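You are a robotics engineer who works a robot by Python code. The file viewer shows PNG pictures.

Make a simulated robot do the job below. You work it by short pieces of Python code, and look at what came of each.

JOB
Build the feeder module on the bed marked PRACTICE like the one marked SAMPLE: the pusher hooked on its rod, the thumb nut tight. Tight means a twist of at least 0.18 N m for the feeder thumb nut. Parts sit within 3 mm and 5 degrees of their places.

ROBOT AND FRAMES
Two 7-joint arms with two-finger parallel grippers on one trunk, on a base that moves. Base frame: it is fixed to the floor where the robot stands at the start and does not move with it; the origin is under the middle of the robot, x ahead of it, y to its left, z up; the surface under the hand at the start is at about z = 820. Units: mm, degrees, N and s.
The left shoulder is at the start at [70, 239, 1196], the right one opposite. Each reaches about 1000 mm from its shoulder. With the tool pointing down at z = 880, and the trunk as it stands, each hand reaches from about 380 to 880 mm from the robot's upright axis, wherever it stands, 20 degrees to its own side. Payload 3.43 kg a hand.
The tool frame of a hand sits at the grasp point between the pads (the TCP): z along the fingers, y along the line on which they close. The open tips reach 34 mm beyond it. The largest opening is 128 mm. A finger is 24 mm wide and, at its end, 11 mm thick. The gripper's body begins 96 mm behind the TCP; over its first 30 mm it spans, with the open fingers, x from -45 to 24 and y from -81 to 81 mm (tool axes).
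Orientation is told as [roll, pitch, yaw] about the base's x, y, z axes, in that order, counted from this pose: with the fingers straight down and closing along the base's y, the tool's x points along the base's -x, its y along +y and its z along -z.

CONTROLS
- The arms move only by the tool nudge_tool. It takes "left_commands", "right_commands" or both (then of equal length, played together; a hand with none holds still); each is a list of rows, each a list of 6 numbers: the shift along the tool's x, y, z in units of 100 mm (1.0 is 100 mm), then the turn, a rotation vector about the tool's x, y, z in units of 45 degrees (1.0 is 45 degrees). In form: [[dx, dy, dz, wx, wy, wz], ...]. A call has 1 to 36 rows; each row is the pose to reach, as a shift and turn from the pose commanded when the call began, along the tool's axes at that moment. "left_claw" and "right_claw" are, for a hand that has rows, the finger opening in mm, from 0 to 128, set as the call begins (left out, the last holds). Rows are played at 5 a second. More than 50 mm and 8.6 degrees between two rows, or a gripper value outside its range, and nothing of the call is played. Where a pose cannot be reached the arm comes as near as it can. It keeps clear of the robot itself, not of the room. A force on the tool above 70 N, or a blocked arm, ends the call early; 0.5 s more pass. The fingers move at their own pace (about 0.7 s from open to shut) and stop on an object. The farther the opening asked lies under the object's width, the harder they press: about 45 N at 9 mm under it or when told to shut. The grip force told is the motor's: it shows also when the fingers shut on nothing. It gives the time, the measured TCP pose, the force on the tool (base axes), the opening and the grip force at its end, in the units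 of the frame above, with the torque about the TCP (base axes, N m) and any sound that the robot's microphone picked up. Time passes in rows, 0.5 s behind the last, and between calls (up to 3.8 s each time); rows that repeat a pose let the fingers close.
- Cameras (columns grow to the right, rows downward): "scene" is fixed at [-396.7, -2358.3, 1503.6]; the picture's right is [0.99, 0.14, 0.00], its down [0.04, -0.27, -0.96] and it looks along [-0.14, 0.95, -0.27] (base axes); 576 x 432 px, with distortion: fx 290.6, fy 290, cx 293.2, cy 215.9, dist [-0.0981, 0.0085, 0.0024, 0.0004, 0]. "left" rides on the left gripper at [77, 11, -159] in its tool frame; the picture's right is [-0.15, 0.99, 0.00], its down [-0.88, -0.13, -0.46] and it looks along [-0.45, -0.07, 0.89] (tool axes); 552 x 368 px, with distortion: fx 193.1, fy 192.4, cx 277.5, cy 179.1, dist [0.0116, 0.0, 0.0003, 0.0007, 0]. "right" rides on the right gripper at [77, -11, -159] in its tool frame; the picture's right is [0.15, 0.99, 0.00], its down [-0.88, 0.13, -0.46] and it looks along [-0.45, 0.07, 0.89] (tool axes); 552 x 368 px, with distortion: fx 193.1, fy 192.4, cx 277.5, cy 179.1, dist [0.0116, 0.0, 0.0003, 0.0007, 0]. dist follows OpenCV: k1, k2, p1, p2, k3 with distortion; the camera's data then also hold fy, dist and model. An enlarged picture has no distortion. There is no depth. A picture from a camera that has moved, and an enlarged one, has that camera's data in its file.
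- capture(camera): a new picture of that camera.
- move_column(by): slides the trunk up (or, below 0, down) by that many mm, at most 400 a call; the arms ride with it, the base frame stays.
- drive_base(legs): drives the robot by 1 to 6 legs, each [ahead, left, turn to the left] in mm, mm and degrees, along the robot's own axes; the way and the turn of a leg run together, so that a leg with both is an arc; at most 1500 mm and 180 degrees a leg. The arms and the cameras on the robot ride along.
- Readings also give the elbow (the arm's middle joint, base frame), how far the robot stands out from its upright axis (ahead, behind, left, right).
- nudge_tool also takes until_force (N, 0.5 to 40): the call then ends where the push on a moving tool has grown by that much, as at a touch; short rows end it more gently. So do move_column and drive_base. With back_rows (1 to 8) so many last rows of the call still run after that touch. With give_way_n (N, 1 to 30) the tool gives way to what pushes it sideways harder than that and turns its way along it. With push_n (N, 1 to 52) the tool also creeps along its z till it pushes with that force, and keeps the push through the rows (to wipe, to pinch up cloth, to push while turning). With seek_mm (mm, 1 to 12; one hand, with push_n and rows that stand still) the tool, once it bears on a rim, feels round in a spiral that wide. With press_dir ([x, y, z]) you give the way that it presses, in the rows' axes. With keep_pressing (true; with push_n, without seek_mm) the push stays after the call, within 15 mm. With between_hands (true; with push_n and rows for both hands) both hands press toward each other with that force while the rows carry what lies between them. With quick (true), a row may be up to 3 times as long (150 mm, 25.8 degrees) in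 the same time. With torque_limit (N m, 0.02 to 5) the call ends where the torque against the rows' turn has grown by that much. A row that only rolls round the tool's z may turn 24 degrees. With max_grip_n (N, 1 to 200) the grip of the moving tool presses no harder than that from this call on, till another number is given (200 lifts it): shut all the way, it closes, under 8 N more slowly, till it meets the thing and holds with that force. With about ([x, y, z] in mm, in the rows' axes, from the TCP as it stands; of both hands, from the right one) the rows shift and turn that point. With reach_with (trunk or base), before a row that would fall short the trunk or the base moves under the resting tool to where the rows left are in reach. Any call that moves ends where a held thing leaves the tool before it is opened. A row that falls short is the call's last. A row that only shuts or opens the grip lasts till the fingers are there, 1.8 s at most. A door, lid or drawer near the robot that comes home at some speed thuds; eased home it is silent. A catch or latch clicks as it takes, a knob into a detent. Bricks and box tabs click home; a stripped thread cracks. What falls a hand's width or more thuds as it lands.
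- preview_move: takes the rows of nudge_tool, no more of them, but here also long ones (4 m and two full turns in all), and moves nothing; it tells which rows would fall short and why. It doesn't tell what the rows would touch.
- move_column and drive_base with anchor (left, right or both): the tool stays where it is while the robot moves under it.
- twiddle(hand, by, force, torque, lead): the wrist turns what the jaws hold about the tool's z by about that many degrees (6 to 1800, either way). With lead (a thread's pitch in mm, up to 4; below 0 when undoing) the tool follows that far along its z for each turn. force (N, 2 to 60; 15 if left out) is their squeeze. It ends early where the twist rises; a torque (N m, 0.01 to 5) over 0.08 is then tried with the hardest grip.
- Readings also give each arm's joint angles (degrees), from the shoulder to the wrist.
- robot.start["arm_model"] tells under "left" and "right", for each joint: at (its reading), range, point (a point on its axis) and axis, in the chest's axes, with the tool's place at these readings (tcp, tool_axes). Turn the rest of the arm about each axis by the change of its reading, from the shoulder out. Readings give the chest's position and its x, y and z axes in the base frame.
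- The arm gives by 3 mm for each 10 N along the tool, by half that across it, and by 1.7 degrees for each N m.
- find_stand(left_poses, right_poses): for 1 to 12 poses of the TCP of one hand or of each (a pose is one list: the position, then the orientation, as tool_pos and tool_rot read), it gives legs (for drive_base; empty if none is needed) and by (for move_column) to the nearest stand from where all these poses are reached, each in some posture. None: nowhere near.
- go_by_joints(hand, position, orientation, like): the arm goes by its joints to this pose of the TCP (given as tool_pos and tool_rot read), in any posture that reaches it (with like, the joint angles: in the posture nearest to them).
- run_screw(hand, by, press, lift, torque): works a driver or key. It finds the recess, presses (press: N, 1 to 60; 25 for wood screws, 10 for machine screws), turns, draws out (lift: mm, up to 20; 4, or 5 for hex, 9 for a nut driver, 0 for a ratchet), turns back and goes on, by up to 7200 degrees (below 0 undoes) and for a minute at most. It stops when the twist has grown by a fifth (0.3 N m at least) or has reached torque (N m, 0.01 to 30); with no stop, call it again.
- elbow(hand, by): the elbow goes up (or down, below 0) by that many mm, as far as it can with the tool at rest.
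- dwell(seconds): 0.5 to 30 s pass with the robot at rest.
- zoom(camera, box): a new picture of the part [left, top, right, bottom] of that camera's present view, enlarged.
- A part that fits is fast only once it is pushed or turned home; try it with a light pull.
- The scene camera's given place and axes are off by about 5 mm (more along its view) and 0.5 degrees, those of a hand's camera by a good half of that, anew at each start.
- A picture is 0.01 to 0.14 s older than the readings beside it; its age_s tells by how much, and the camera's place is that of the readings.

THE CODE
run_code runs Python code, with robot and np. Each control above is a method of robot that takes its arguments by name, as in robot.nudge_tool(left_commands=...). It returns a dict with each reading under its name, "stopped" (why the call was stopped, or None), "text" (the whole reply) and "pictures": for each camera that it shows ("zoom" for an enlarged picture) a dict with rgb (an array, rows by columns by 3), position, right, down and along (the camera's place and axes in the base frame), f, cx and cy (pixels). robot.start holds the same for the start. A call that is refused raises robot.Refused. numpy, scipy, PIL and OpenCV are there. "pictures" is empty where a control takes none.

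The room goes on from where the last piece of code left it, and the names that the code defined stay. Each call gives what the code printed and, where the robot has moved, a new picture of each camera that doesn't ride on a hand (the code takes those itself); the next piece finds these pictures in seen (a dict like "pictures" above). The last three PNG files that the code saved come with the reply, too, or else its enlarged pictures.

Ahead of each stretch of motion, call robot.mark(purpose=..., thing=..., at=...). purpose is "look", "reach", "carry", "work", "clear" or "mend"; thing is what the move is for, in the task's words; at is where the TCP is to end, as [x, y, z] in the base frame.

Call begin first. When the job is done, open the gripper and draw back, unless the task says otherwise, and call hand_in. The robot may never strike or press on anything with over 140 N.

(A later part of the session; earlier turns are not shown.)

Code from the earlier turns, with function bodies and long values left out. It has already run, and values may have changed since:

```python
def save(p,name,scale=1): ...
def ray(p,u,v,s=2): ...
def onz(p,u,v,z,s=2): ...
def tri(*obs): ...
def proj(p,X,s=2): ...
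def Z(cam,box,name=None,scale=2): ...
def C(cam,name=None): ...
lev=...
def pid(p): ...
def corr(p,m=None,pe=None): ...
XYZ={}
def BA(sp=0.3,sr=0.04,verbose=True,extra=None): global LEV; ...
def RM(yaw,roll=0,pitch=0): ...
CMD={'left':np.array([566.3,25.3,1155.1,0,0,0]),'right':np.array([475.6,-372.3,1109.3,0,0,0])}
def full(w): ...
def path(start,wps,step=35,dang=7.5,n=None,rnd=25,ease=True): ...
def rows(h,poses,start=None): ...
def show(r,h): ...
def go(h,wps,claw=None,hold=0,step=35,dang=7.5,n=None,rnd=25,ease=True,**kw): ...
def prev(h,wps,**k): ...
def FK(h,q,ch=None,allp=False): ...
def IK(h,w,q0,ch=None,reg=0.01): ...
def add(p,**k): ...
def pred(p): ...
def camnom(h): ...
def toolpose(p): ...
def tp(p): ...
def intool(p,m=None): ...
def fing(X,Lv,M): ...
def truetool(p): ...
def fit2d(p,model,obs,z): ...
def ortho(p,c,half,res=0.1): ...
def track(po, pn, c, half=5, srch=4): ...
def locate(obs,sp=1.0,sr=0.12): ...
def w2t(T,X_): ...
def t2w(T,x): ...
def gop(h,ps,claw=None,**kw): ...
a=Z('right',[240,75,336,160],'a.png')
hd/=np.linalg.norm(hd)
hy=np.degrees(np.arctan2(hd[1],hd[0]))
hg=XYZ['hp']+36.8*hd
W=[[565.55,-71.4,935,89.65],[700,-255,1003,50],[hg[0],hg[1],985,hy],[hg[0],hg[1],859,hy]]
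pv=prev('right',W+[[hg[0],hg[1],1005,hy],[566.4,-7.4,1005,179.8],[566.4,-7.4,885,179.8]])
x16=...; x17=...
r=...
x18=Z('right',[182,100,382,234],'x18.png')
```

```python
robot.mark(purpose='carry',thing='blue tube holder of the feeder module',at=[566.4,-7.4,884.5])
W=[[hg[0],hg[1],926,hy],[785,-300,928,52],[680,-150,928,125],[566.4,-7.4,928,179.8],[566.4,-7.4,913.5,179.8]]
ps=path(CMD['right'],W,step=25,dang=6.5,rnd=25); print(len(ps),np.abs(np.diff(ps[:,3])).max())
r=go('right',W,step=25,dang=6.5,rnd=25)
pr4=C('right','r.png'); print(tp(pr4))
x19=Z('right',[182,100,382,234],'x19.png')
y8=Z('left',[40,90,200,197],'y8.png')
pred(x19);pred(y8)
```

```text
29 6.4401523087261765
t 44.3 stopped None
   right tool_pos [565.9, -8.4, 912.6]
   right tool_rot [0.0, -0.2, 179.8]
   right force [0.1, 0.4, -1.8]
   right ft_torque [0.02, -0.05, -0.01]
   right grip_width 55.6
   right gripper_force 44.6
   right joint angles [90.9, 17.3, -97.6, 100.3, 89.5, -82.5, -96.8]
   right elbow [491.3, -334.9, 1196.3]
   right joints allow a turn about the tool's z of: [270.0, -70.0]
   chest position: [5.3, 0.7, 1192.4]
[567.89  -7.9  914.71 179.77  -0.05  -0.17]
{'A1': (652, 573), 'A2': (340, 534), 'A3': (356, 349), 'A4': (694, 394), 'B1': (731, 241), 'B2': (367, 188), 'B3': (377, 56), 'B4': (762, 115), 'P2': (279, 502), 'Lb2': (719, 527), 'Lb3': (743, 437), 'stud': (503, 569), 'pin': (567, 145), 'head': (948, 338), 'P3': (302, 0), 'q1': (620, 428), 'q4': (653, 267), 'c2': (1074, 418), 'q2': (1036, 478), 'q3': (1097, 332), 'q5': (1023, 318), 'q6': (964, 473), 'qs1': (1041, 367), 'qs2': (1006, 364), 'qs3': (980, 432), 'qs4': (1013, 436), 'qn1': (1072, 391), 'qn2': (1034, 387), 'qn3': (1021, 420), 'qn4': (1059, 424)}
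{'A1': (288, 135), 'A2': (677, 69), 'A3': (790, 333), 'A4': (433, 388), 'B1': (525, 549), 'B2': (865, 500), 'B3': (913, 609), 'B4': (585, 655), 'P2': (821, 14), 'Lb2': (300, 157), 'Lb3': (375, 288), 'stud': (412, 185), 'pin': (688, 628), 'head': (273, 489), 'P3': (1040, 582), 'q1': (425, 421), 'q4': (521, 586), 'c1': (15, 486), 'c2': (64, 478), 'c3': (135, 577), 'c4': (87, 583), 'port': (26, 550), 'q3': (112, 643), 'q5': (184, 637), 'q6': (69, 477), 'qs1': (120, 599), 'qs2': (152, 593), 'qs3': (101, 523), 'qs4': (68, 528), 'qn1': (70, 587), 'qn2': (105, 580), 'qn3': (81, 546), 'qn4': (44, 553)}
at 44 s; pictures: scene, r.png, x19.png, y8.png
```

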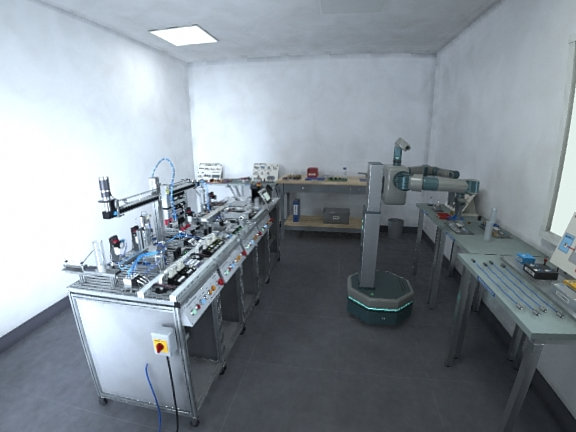

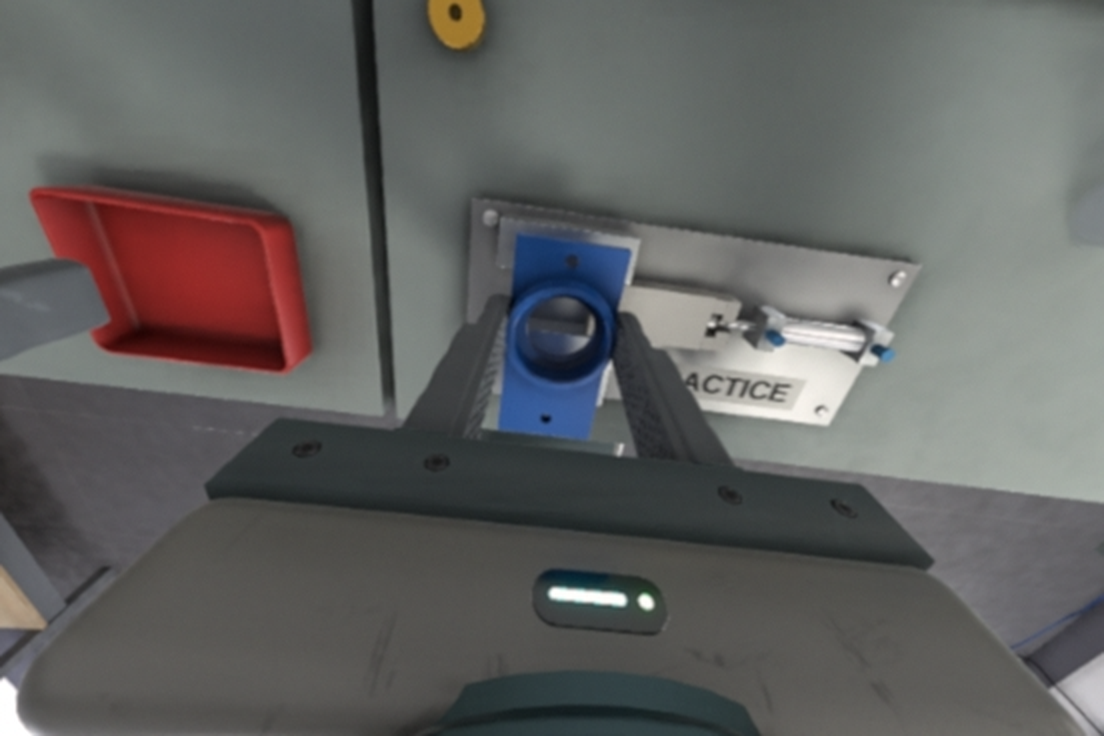

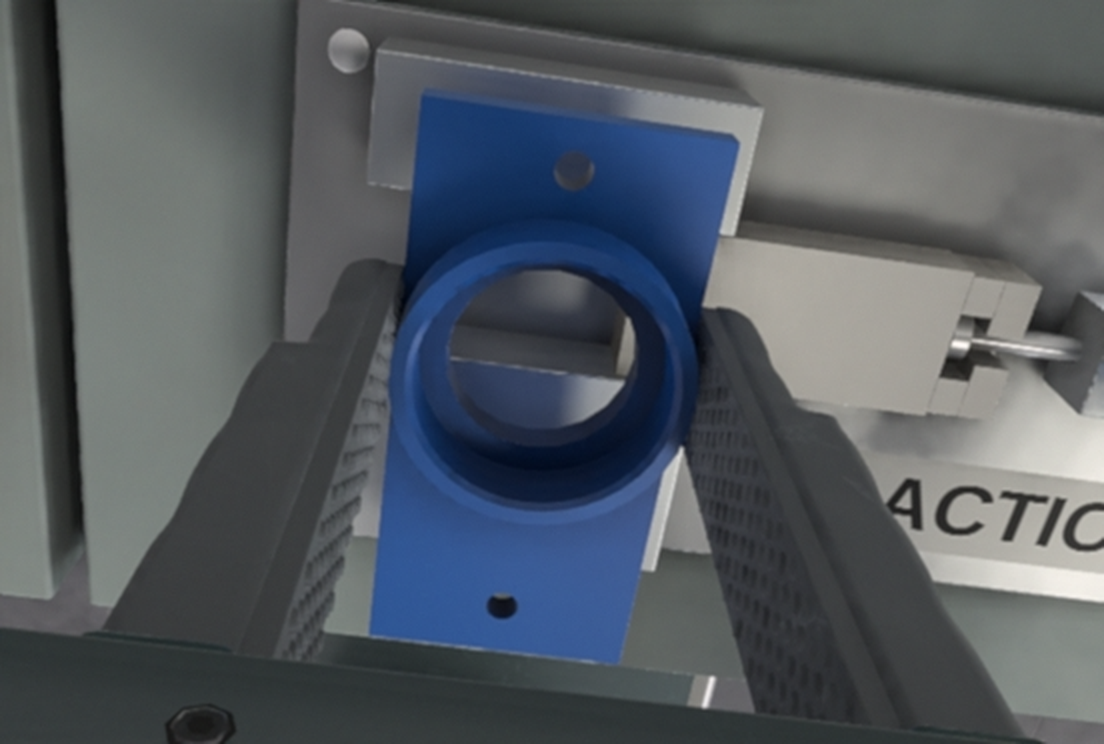

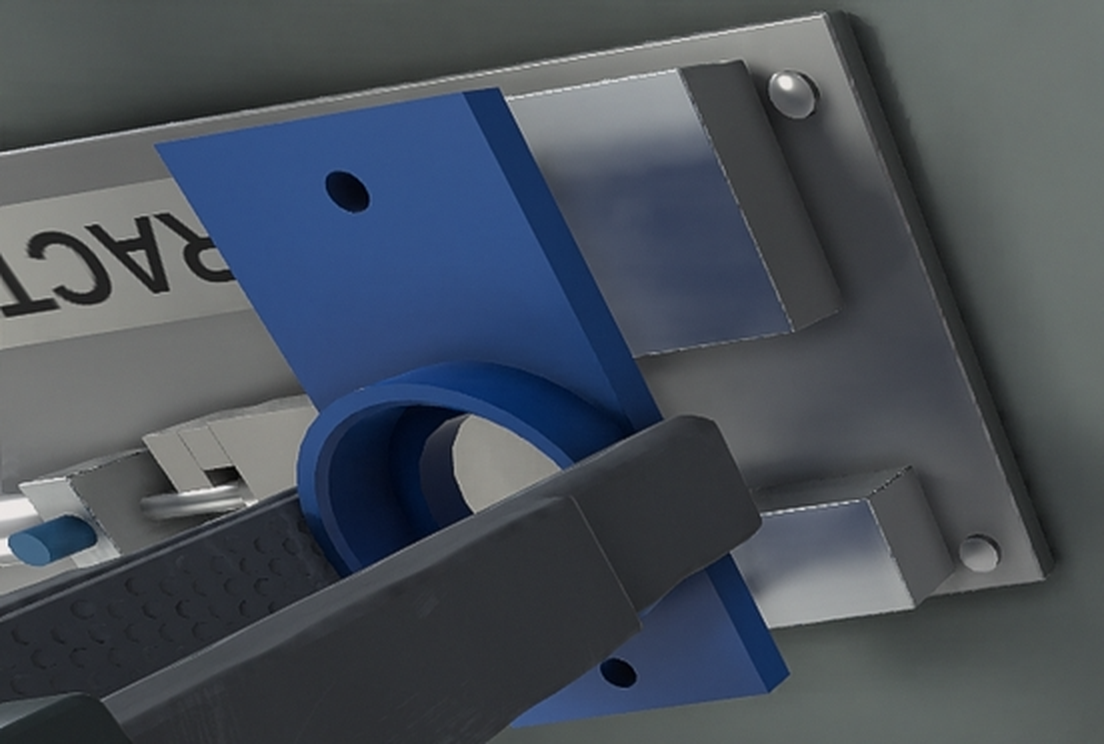

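```python
add(x19,A1=(655,571),B2=(367,184),B3=(376,50),B4=(763,108),B1=(733,237),g1=(421,94),g2=(740,142),gp=(574,171),gs=(502,606),g4=(370,634),g3=(619,663))
add(y8,A2=(680,68),A3=(792,332),B2=(868,499),B3=(916,608),P2=(825,13,2),P3=(1044,580,2),port=(30,548),g3=(154,145),g4=(464,92),gs=(347.5,191.5),gp=(618.5,672.5),g1=(770,693))
add(pr4,P4=(922,265,1.5),P1=(829,424,1.5),nut=(455.5,12.5,1.0))
for k in 'g1 g2 g3 g4 gp gs'.split(): lev[k]='g'
BA(sp=0.7,sr=0.1,extra=fing,verbose=False)
X=XYZ; T0=truetool(x19); print('true tool',T0,'cmd',CMD['right'])
print('stud',X['stud'],'hole',X['gs'],X['stud']-X['gs']); print('pin',X['pin'],'hole',X['gp'],X['pin']-X['gp'])
print('nut',X['nut'])
HELD={k:w2t(T0,X[k]) for k in ('gs','gp')}; print(HELD)
cx=corr(y8); print('hole dia',np.linalg.norm(onz(cx,325,186,LEV['g'])-onz(cx,370,197,LEV['g'])))
```

```text
resid stud ('right', np.float64(399.2), np.float64(-382.9), np.float64(1268.5)) [0.17 3.36]
  resid q5 ('left', np.float64(501.4), np.float64(212.7), np.float64(1128.8)) [2.93 1.82]
  resid qn1 ('left', np.float64(501.4), np.float64(212.7), np.float64(1128.8)) [-3.66  0.76]
cost 213.8 dof 339
left [ 1.93 -0.59  5.38  0.15 -0.18  0.27] +- [0.25 0.27 0.32 0.07 0.06 0.05]
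right [-2.48  0.33 -3.56 -0.11 -0.15  0.11] +- [0.31 0.33 0.32 0.08 0.07 0.05]
scene [-0.21 -1.44  8.9   0.19 -0.41 -0.04] +- [3.01 2.84 2.76 0.11 0.11 0.12]
{'bed': (np.float64(828.75), np.float64(0.46)), 'blk': (np.float64(849.68), np.float64(0.44)), 'c': (np.float64(849.4), np.float64(0.47)), 'g': (np.float64(886.69), np.float64(0.46)), 'h': (np.float64(829.17), np.float64(0.51)), 'pu': (np.float64(838.92), np.float64(0.52)), 'q': (np.float64(875.88), np.float64(0.44))}
true tool [566.99  -7.93 913.99 179.7   -0.03  -0.19] cmd [566.4  -7.4 913.5 179.8   0.    0. ]
stud [508.64  -7.34 873.43] hole [507.69  -7.58 886.69] [  0.95   0.24 -13.26]
pin [603.41  -7.62 864.75] hole [602.51  -8.1  886.69] [  0.9    0.48 -21.94]
nut [699.17  61.04 839.24]
{'gs': array([-59.22,  -0.03,  27.5 ]), 'gp': array([35.61, -0.01, 27.18])}
hole dia 7.105199748714243
at 44 s; pictures: none, as the robot has not moved
```

```python
r=gop('right',[[567.3,-7.05,z_,179.95,0,0.1] for z_ in (912,910.5,908,905,902,899,896,892,888,885.5,883.6)],until_force=8)
x20=Z('right',[182,100,382,234],'x20.png'); print(tp(x20))
y9=Z('left',[40,90,200,197],'y9.png')
s2=Z('scene',[438,210,482,243],'s2.png')
```

```text
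t 46.8 stopped None
   right tool_pos [568.7, -7.1, 883.9]
   right tool_rot [0.1, 0.0, 179.8]
   right force [-1.4, -1.2, 4.4]
   right ft_torque [-0.2, 0.33, 0.07]
   right grip_width 55.6
   right gripper_force 45.3
   right joint angles [88.5, 17.0, -98.9, 99.4, 86.7, -81.1, -97.0]
   right elbow [487.7, -332.0, 1175.2]
   right joints allow a turn about the tool's z of: [270.0, -70.0]
   chest position: [4.8, 0.7, 1192.5]
[569.06  -8.34 884.14 179.87   0.2   -0.  ]
at 47 s; pictures: scene, x20.png, y9.png, s2.png
```

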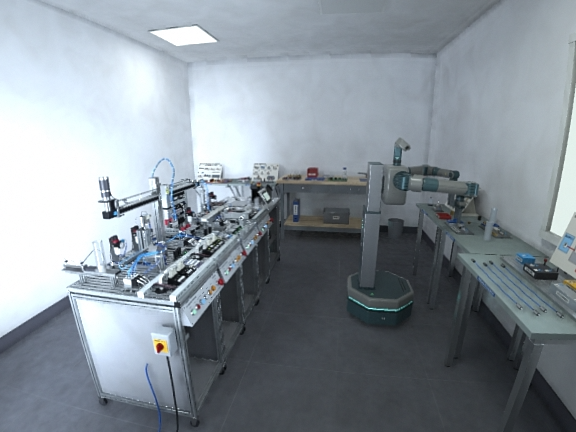

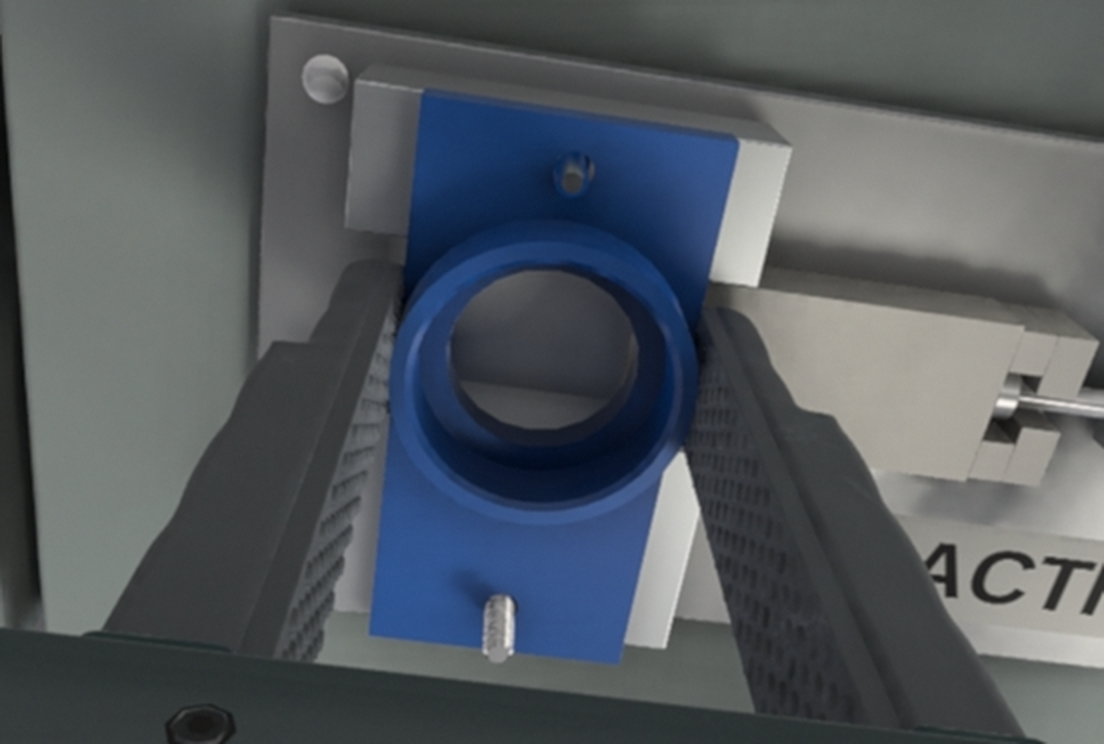

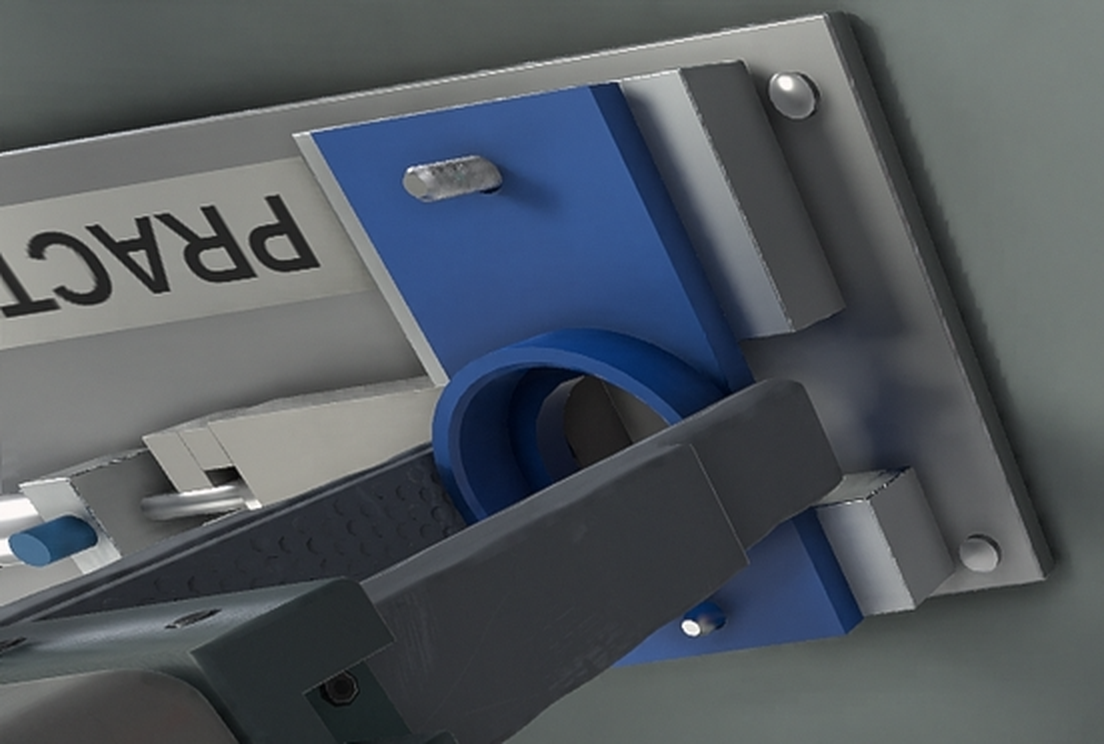

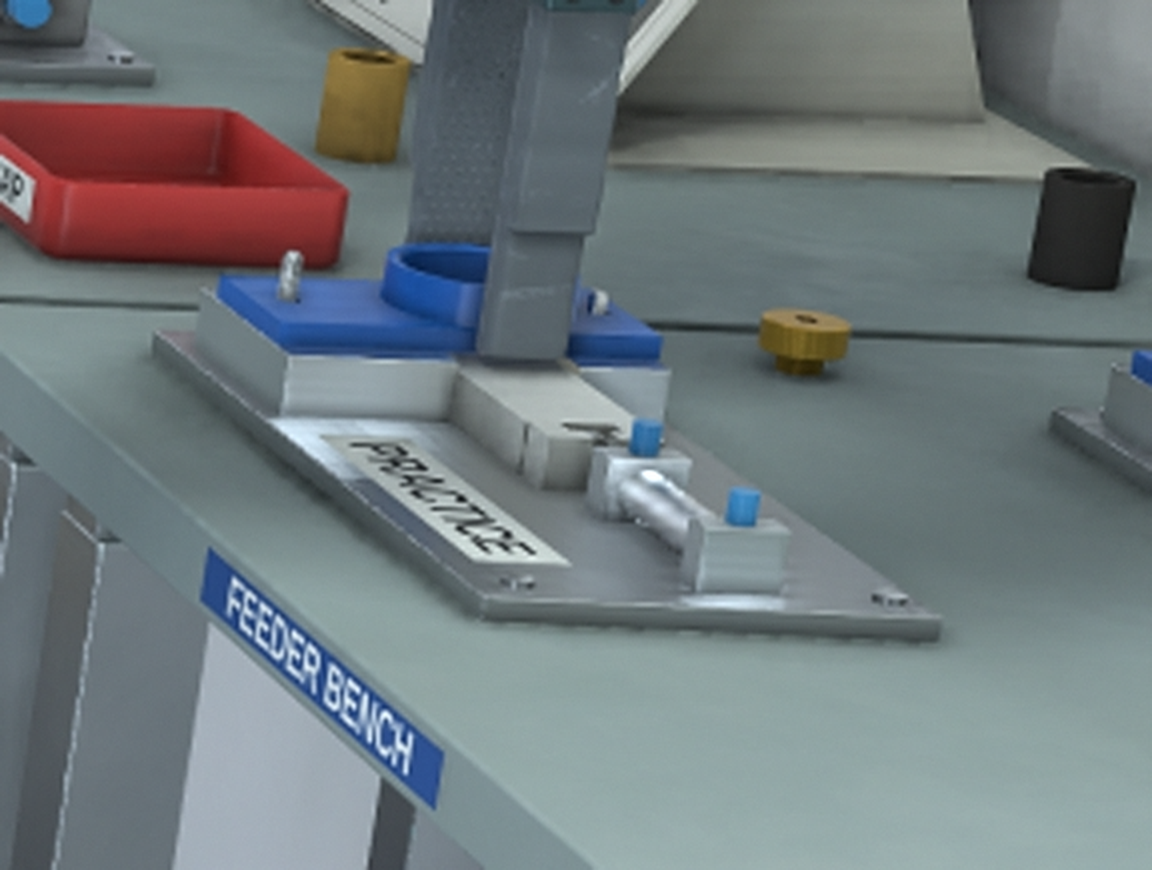

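```python
robot.mark(purpose='clear',thing='blue tube holder of the feeder module',at=[661.5,-329.5,1000])
c0=CMD['right'].copy()
r=gop('right',[c0,c0]+list(path(c0,[[567.3,-7.05,945,179.95],[625,-210,1003,185],[661.5,-329.5,1000,188]],step=32,rnd=30)),claw=72)
pr5=C('right'); print(tp(pr5))
x21=Z('right',[200,90,360,197],'x21.png')
robot.mark(purpose='reach',thing='thumb nut',at=[699.2,61,862.5])
r=go('left',[[700,61,915,45],[700,61,863,45]],claw=46,step=28,dang=7,rnd=25)
y10=Z('left',[228,135,328,202],'y10.png'); print(tp(y10))
pl4=C('left','l.png'); pred(y10)
```

```text
t 52.4 stopped None
   right tool_pos [660.5, -332.0, 997.9]
   right tool_rot [0.1, -0.2, -172.5]
   right force [0.1, -0.2, -0.6]
   right ft_torque [0.01, -0.02, -0.02]
   right grip_width 71.3
   right gripper_force 0.2
   right joint angles [96.8, 47.3, -93.9, 89.2, 94.4, -91.1, -145.8]
   right elbow [382.2, -530.9, 1230.1]
   right joints allow a turn about the tool's z of: [320.0, -20.0]
   chest position: [4.9, 0.1, 1192.5]
[ 660.93 -332.22  998.24 -172.37    0.17   -0.15]
t 54.9 stopped None
   left tool_pos [697.2, 60.7, 862.7]
   left tool_rot [0.0, 0.1, 45.1]
   left force [0.2, 0.1, 0.5]
   left ft_torque [0.01, 0.0, 0.03]
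   left grip_width 45.9
   left gripper_force 0.1
   left joint angles [83.5, 16.3, -93.2, 73.9, -94.7, 83.3, -76.9]
   left elbow [485.0, 328.8, 1145.1]
   left joints allow a turn about the tool's z of: [90.0, -250.0]
   chest position: [5.2, -2.2, 1193.1]
[697.14  59.97 861.94  45.02   0.06   0.03]
{'nut': (528, 379)}
at 55 s; pictures: scene, x21.png, y10.png, l.png
```

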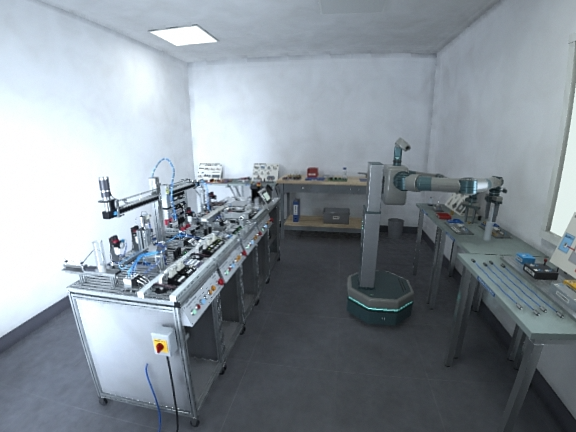

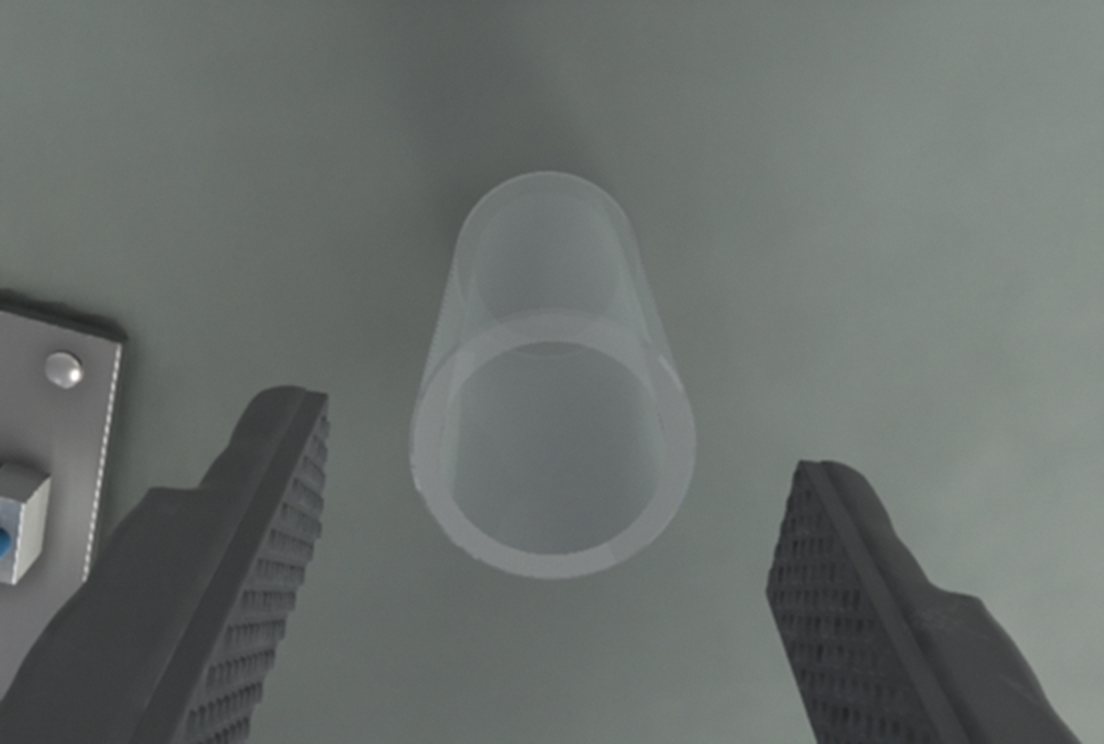

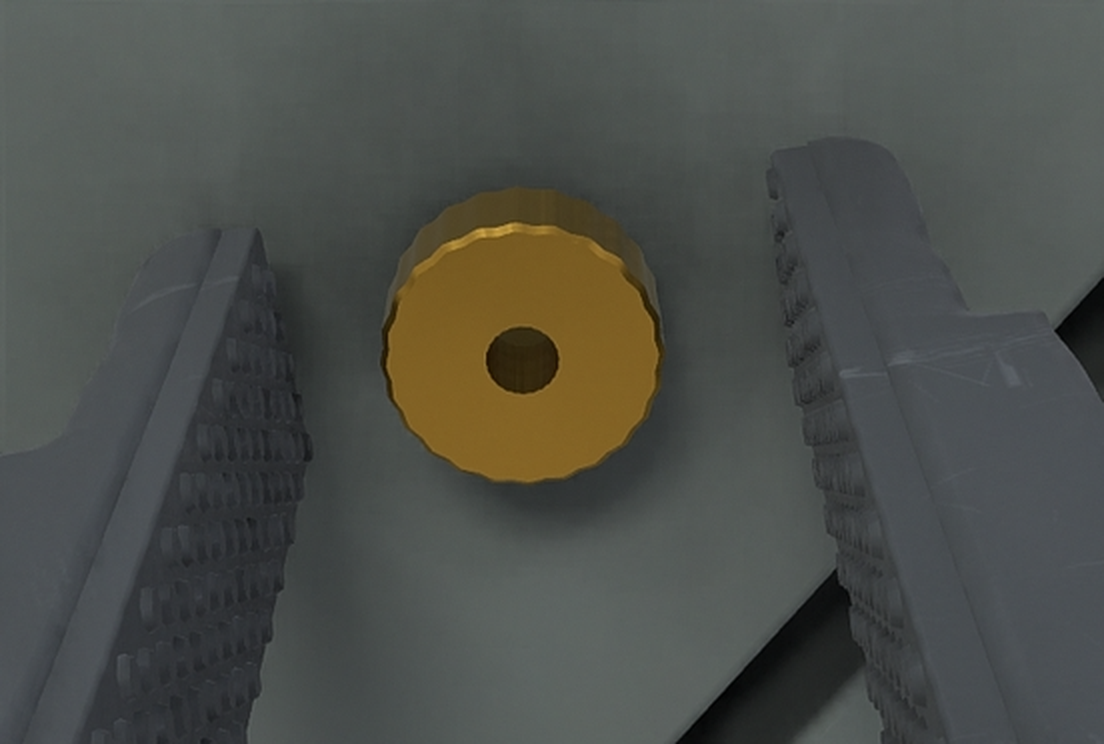

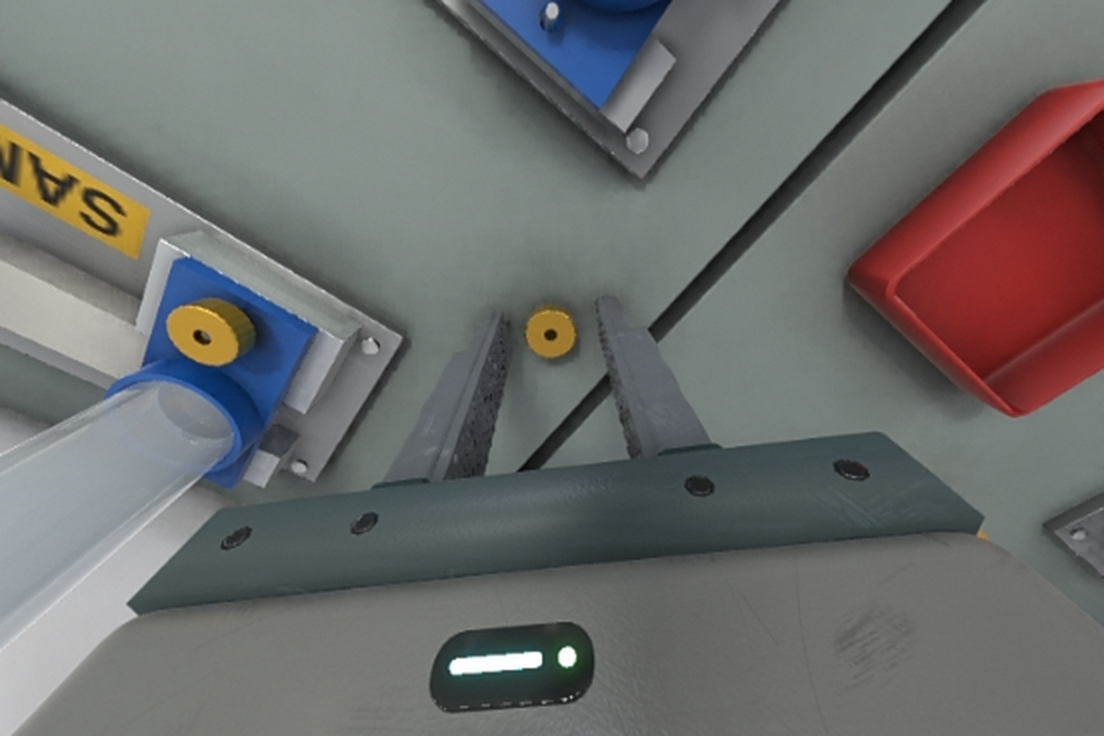

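```python
y11=Z('left',[55,110,215,217],'y11.png')
y12=Z('left',[250,0,390,94],'y12.png')
for zt in (22,23,24):
    it=intool(y10); print(zt,onz(it,522.5,360,zt),np.linalg.norm(onz(it,380,368,zt+.5)-onz(it,664,348,zt+.5)))
pred(y11);pred(y12)
x22=Z('right',[20,110,180,217],'x22.png'); pred(x22)
```

```text
22 [ 0.01 -0.83 22.  ] 25.610919505080503
23 [-0.41 -0.91 23.  ] 25.756075462407658
24 [-0.84 -0.99 24.  ] 25.901231419734817
{'S2': (1006, 420)}
{'B2': (701, 252), 'B3': (498, 538), 'pin': (214, 59), 'P3': (565, 718), 'g1': (458, 376)}
{'A1': (560, 475), 'A2': (223, 397), 'A3': (175, 208), 'A4': (535, 297), 'B1': (514, 150), 'B2': (133, 51), 'B4': (498, 34), 'P2': (228, 366), 'Lb2': (698, 447), 'Lb3': (690, 357), 'stud': (296, 438), 'pin': (243, 32), 'head': (816, 278), 'q1': (342, 307), 'q4': (311, 155), 'c1': (968, 379), 'c2': (920, 367), 'c3': (919, 280), 'c4': (970, 293), 'port': (921, 346), 'q2': (769, 405), 'q3': (761, 271), 'q5': (685, 248), 'q6': (697, 392), 'qs1': (724, 298), 'qs2': (689, 290), 'qs3': (694, 353), 'qs4': (728, 362), 'qn1': (763, 324), 'qn2': (725, 316), 'qn3': (727, 346), 'qn4': (765, 355), 'g2': (279, 50), 'gp': (134, 56), 'gs': (241, 466), 'g4': (119, 480), 'g3': (382, 538)}
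at 55 s; pictures: y11.png, y12.png, x22.png
```

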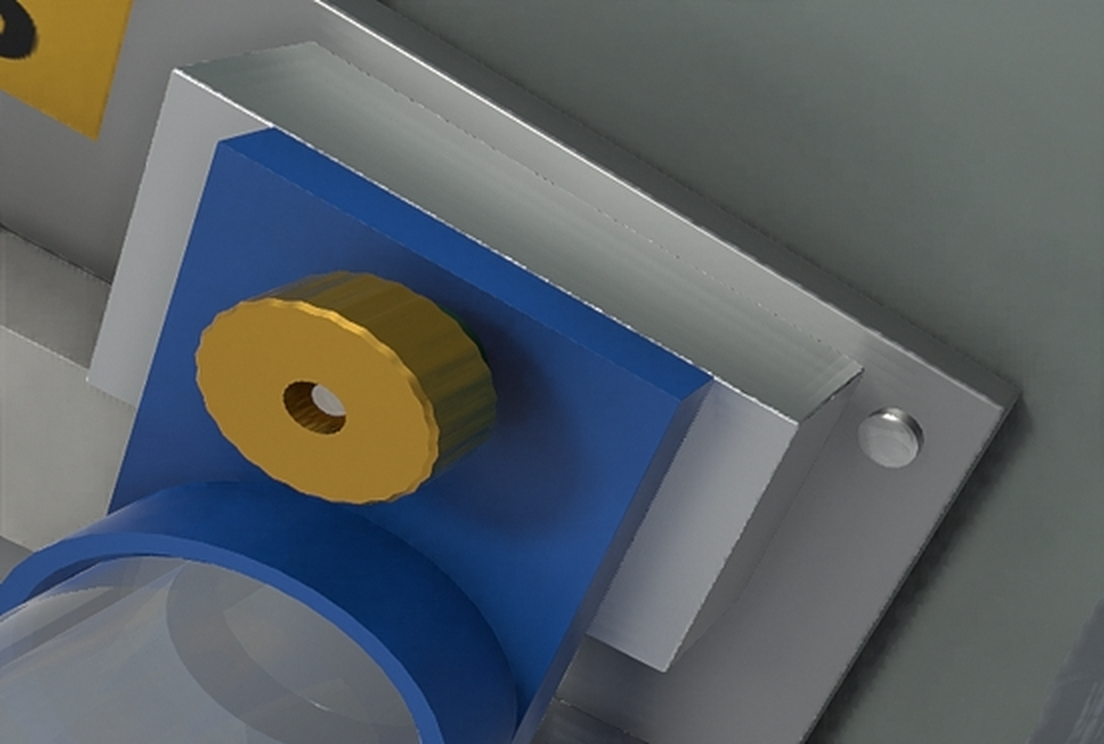

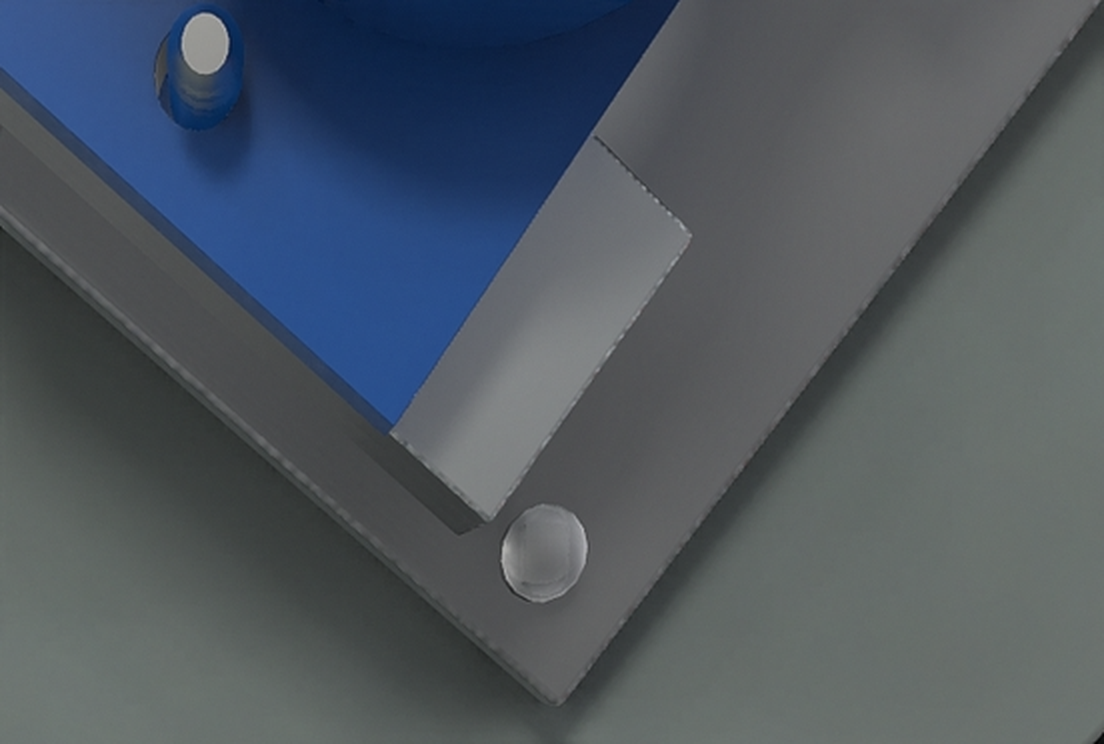

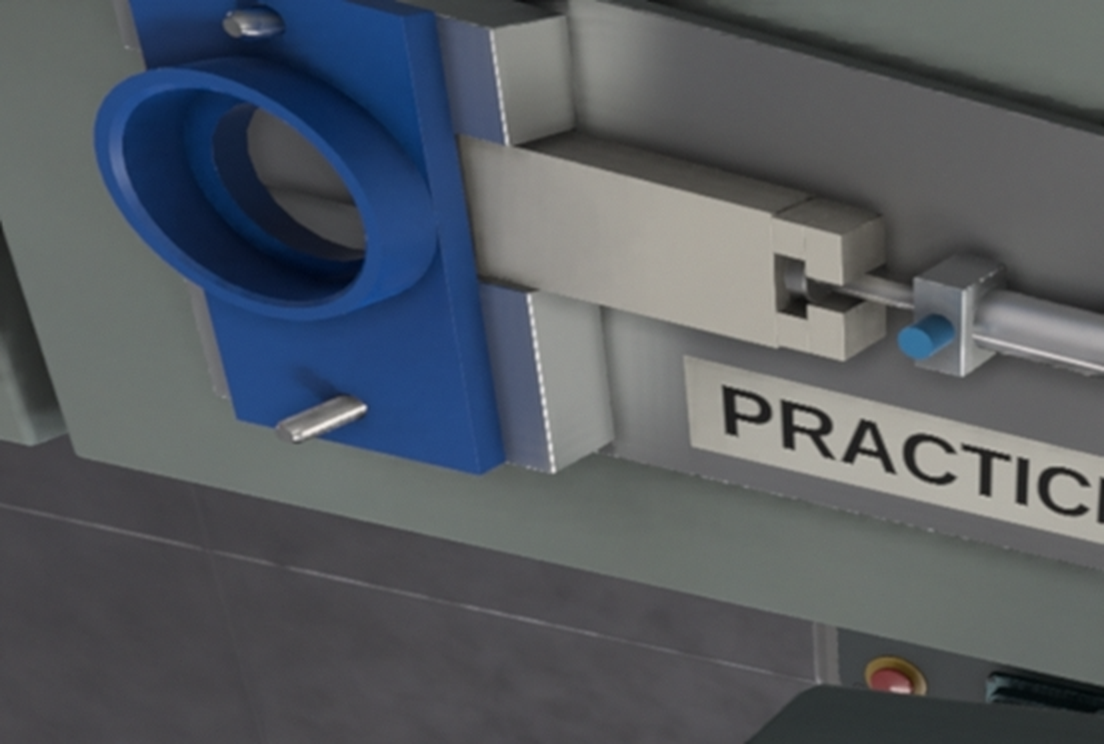

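```python
add(y10,nut=(522.5,360)); add(y11,S2=(1005,408,2)); add(y12,B2=(693,236),B3=(489,521),pin=(205,43),P3=(557,703,2))
add(x22,A1=(554,472),A4=(529,293),B1=(507,146),B4=(491,28),B2=(127,48),Lb2=(692,446),Lb3=(684,355),stud=(286,433),pin=(232,25),port=(915,342))
r=go('left',[CMD['left']],claw=0,n=1,hold=1)
y13=Z('left',[228,135,328,202])
robot.mark(purpose='carry',thing='thumb nut',at=[508.6,-7.3,914])
r=go('left',[[700,61,932,45],[510,-7,936,45],[510,-7,919.5,45]],step=25,rnd=25)
y14=Z('left',[200,118,360,225],'y14.png'); print(tp(y14))
x23=Z('right',[20,140,130,214],'x23.png')
y15=Z('left',[228,135,328,202],'y15.png')
pred(y14);pred(x23)
```

```text
t 55.6 stopped None
   left tool_pos [697.2, 61.0, 862.5]
   left tool_rot [0.0, 0.1, 45.1]
   left force [0.1, 0.1, -0.3]
   left ft_torque [-0.02, -0.02, -0.03]
   left grip_width 24.8
   left gripper_force 44.9
   left joint angles [83.5, 16.3, -93.2, 73.8, -94.7, 83.3, -76.9]
   left elbow [485.0, 328.8, 1145.1]
   left joints allow a turn about the tool's z of: [90.0, -250.0]
   chest position: [5.2, -2.1, 1193.1]
t 58.7 stopped None
   left tool_pos [506.3, -6.6, 917.0]
   left tool_rot [0.1, 0.1, 45.1]
   left force [0.9, -0.3, -1.7]
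   left ft_torque [-0.01, 0.0, 0.0]
   left grip_width 24.8
   left gripper_force 45.5
   left joint angles [87.5, 16.7, -92.8, 110.0, -93.6, 87.5, -41.5]
   left elbow [490.4, 331.3, 1173.2]
   left joints allow a turn about the tool's z of: [130.0, -220.0]
   chest position: [6.3, -2.2, 1192.1]
[506.    -7.81 917.05  45.06   0.14   0.02]
{'A1': (367, 61), 'A2': (738, 330), 'A3': (565, 525), 'A4': (209, 296), 'B1': (108, 445), 'B2': (455, 652), 'B3': (382, 736), 'B4': (41, 544), 'P2': (819, 321), 'Lb3': (192, 112), 'stud': (519, 303), 'pin': (225, 661), 'P3': (448, 732), 'q1': (276, 429), 'q4': (168, 575), 'g2': (31, 690), 'gp': (199, 732), 'gs': (520, 330), 'g4': (715, 374), 'g3': (410, 159)}
{'A1': (814, 387), 'A2': (325, 274), 'A3': (256, 0), 'A4': (777, 128), 'P2': (332, 229), 'Lb2': (1013, 346), 'Lb3': (1002, 215), 'stud': (430, 333), 'q1': (498, 144), 'q5': (995, 59), 'q6': (1013, 267), 'qs1': (1051, 131), 'qs2': (1001, 120), 'qs3': (1009, 211), 'qs4': (1057, 223), 'qn2': (1054, 157), 'qn3': (1057, 201), 'gs': (351, 375), 'g4': (174, 394), 'g3': (556, 479)}
at 59 s; pictures: scene, y14.png, x23.png, y15.png
```

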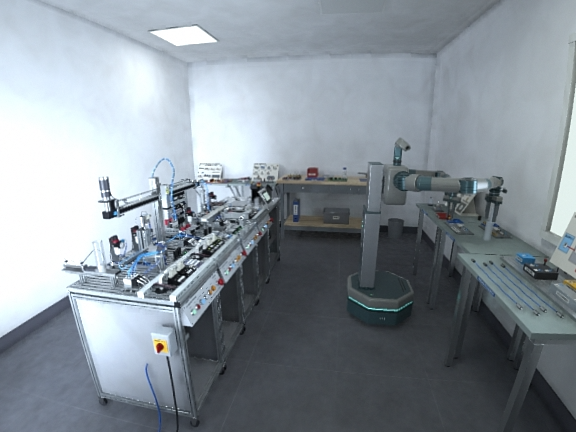

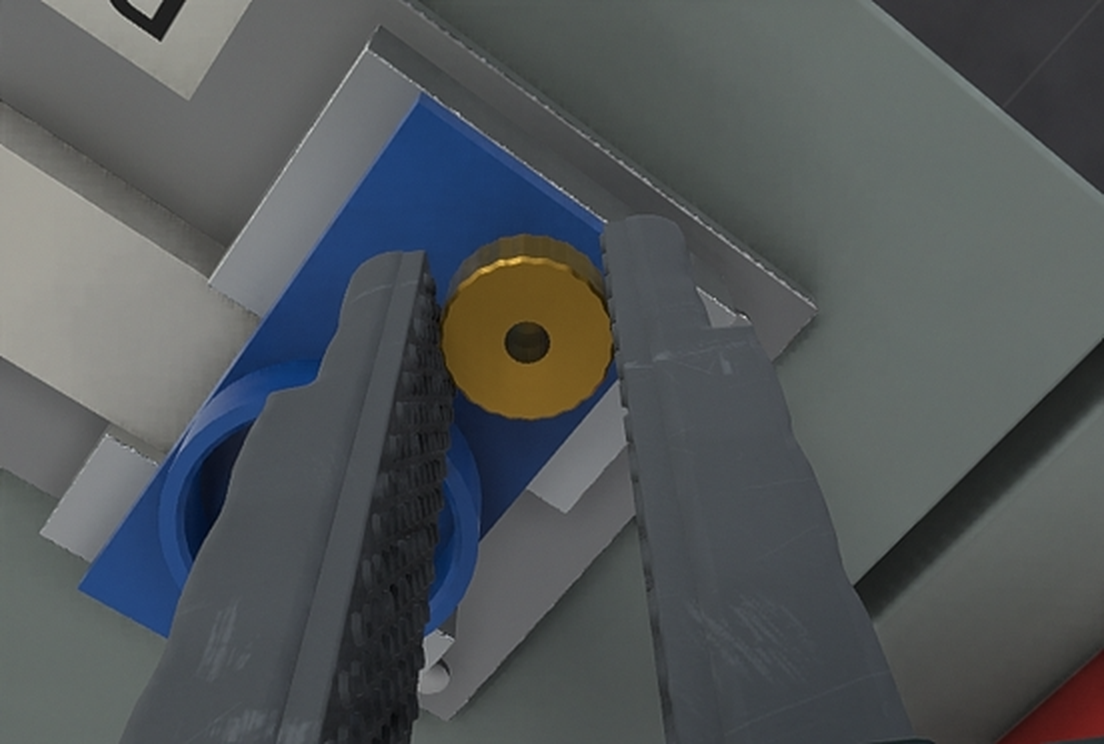

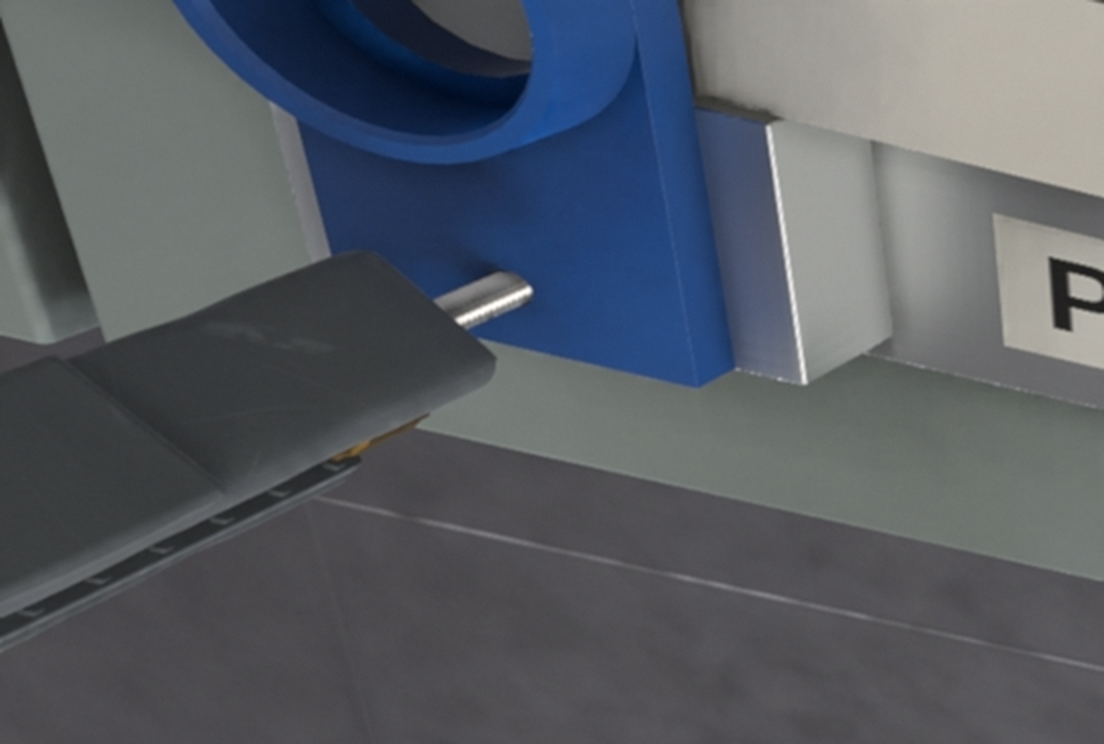

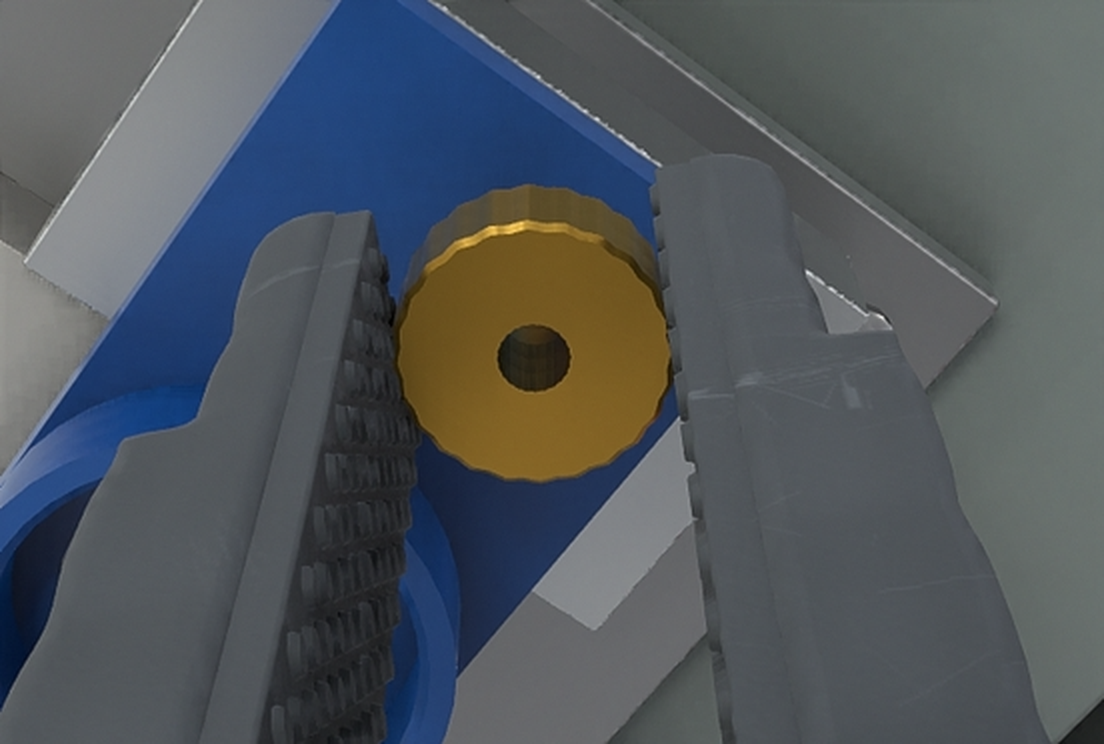

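```python
add(y14,A1=(367,48),A4=(208,283),A3=(565,513),B1=(106,432),B4=(40,533),Lb3=(190,100),P2=(817,308,2),P3=(448,721,2))
BA(sp=0.8,sr=0.08,extra=fing,verbose=False)
Tg=truetool(y10); print('grasp',Tg,'nut in tool',w2t(Tg,XYZ['nut']))
zt=w2t(Tg,XYZ['nut'])[2]; nt=onz(intool(y15),534,358,zt); print('nut now in tool',nt)
T0=truetool(y14); print(T0,CMD['left'])
nb=t2w(T0,nt+[0,0,18]); print('nut bottom',nb,'stud',XYZ['stud'],XYZ['stud']-nb)
```

```text
resid stud ('right', np.float64(399.2), np.float64(-382.9), np.float64(1268.5)) [0.63 3.67]
  resid q5 ('left', np.float64(501.4), np.float64(212.7), np.float64(1128.8)) [3.04 1.87]
  resid qn1 ('left', np.float64(501.4), np.float64(212.7), np.float64(1128.8)) [-3.57  0.86]
cost 251.2 dof 387
left [ 1.91 -0.57  5.41  0.15 -0.17  0.26] +- [0.22 0.24 0.31 0.06 0.05 0.05]
right [-2.51  0.48 -3.34 -0.07 -0.13  0.08] +- [0.26 0.28 0.32 0.07 0.06 0.05]
scene [ 0.64 -1.41  8.12  0.18 -0.45 -0.05] +- [3.   2.84 2.79 0.09 0.1  0.11]
{'bed': (np.float64(828.5), np.float64(0.43)), 'blk': (np.float64(849.37), np.float64(0.41)), 'c': (np.float64(849.17), np.float64(0.44)), 'g': (np.float64(886.41), np.float64(0.45)), 'h': (np.float64(828.92), np.float64(0.49)), 'pu': (np.float64(838.72), np.float64(0.5)), 'q': (np.float64(875.65), np.float64(0.42))}
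grasp [697.67  61.13 862.9   45.     0.06  -0.01] nut in tool [-0.9  -1.02 24.06]
nut now in tool [-0.87  0.07 24.06]
[507.32  -6.73 917.74  45.07   0.14  -0.06] [510.   -7.  919.5  45.    0.    0. ]
nut bottom [507.84  -5.95 875.68] stud [508.52  -7.42 873.23] [ 0.68 -1.47 -2.45]
at 59 s; pictures: none, as the robot has not moved
```

```python
def locL(show_=True):
    a=Z('left',[200,110,360,217]); obs=[]
    for k in ('A1','A4','A3','B1','B4','Lb3','P2'):
        u=proj(corr(a),XYZ[k])[0]
        if not(40<u[0]<1064 and 40<u[1]<704): continue
        uv,mx=track(corr(y14),corr(a),XYZ[k],half=4)
        if mx>0.9: obs.append((a,XYZ[k],uv))
    print(len(obs),'points'); return locate(obs),a
r=gop('left',[[510.7,-8.45,z_,45,0,0] for z_ in (919,918.5,917.5,916.5,915.5,914.5,913.5,912.5,911.5,910.5,909.5)],until_force=4)
T,a=locL(); save(a,'a.png',2); print(T,'nut bottom',t2w(T,nt+[0,0,18]))
s3=Z('scene',[438,210,482,243],'s3.png')
b=Z('left',[228,135,328,202],'b.png')
```

```text
t 61.3 stopped None
   left tool_pos [507.1, -7.5, 908.6]
   left tool_rot [0.1, 0.2, 45.1]
   left force [-3.3, -0.6, 0.1]
   left ft_torque [-0.03, 0.11, -0.02]
   left grip_width 24.8
   left gripper_force 44.8
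   left joint angles [86.7, 16.7, -93.2, 109.4, -94.3, 87.0, -42.0]
   left elbow [490.8, 332.9, 1168.1]
   left joints allow a turn about the tool's z of: [130.0, -220.0]
   chest position: [6.1, -1.3, 1193.0]
4 points
locate [-0.98  0.82 -0.34 -0.04 -0.05 -0.05] max resid 0.4
[508.63  -7.39 909.38  45.     0.13   0.05] nut bottom [509.11  -6.68 867.32]
at 61 s; pictures: scene, a.png, s3.png, b.png
```

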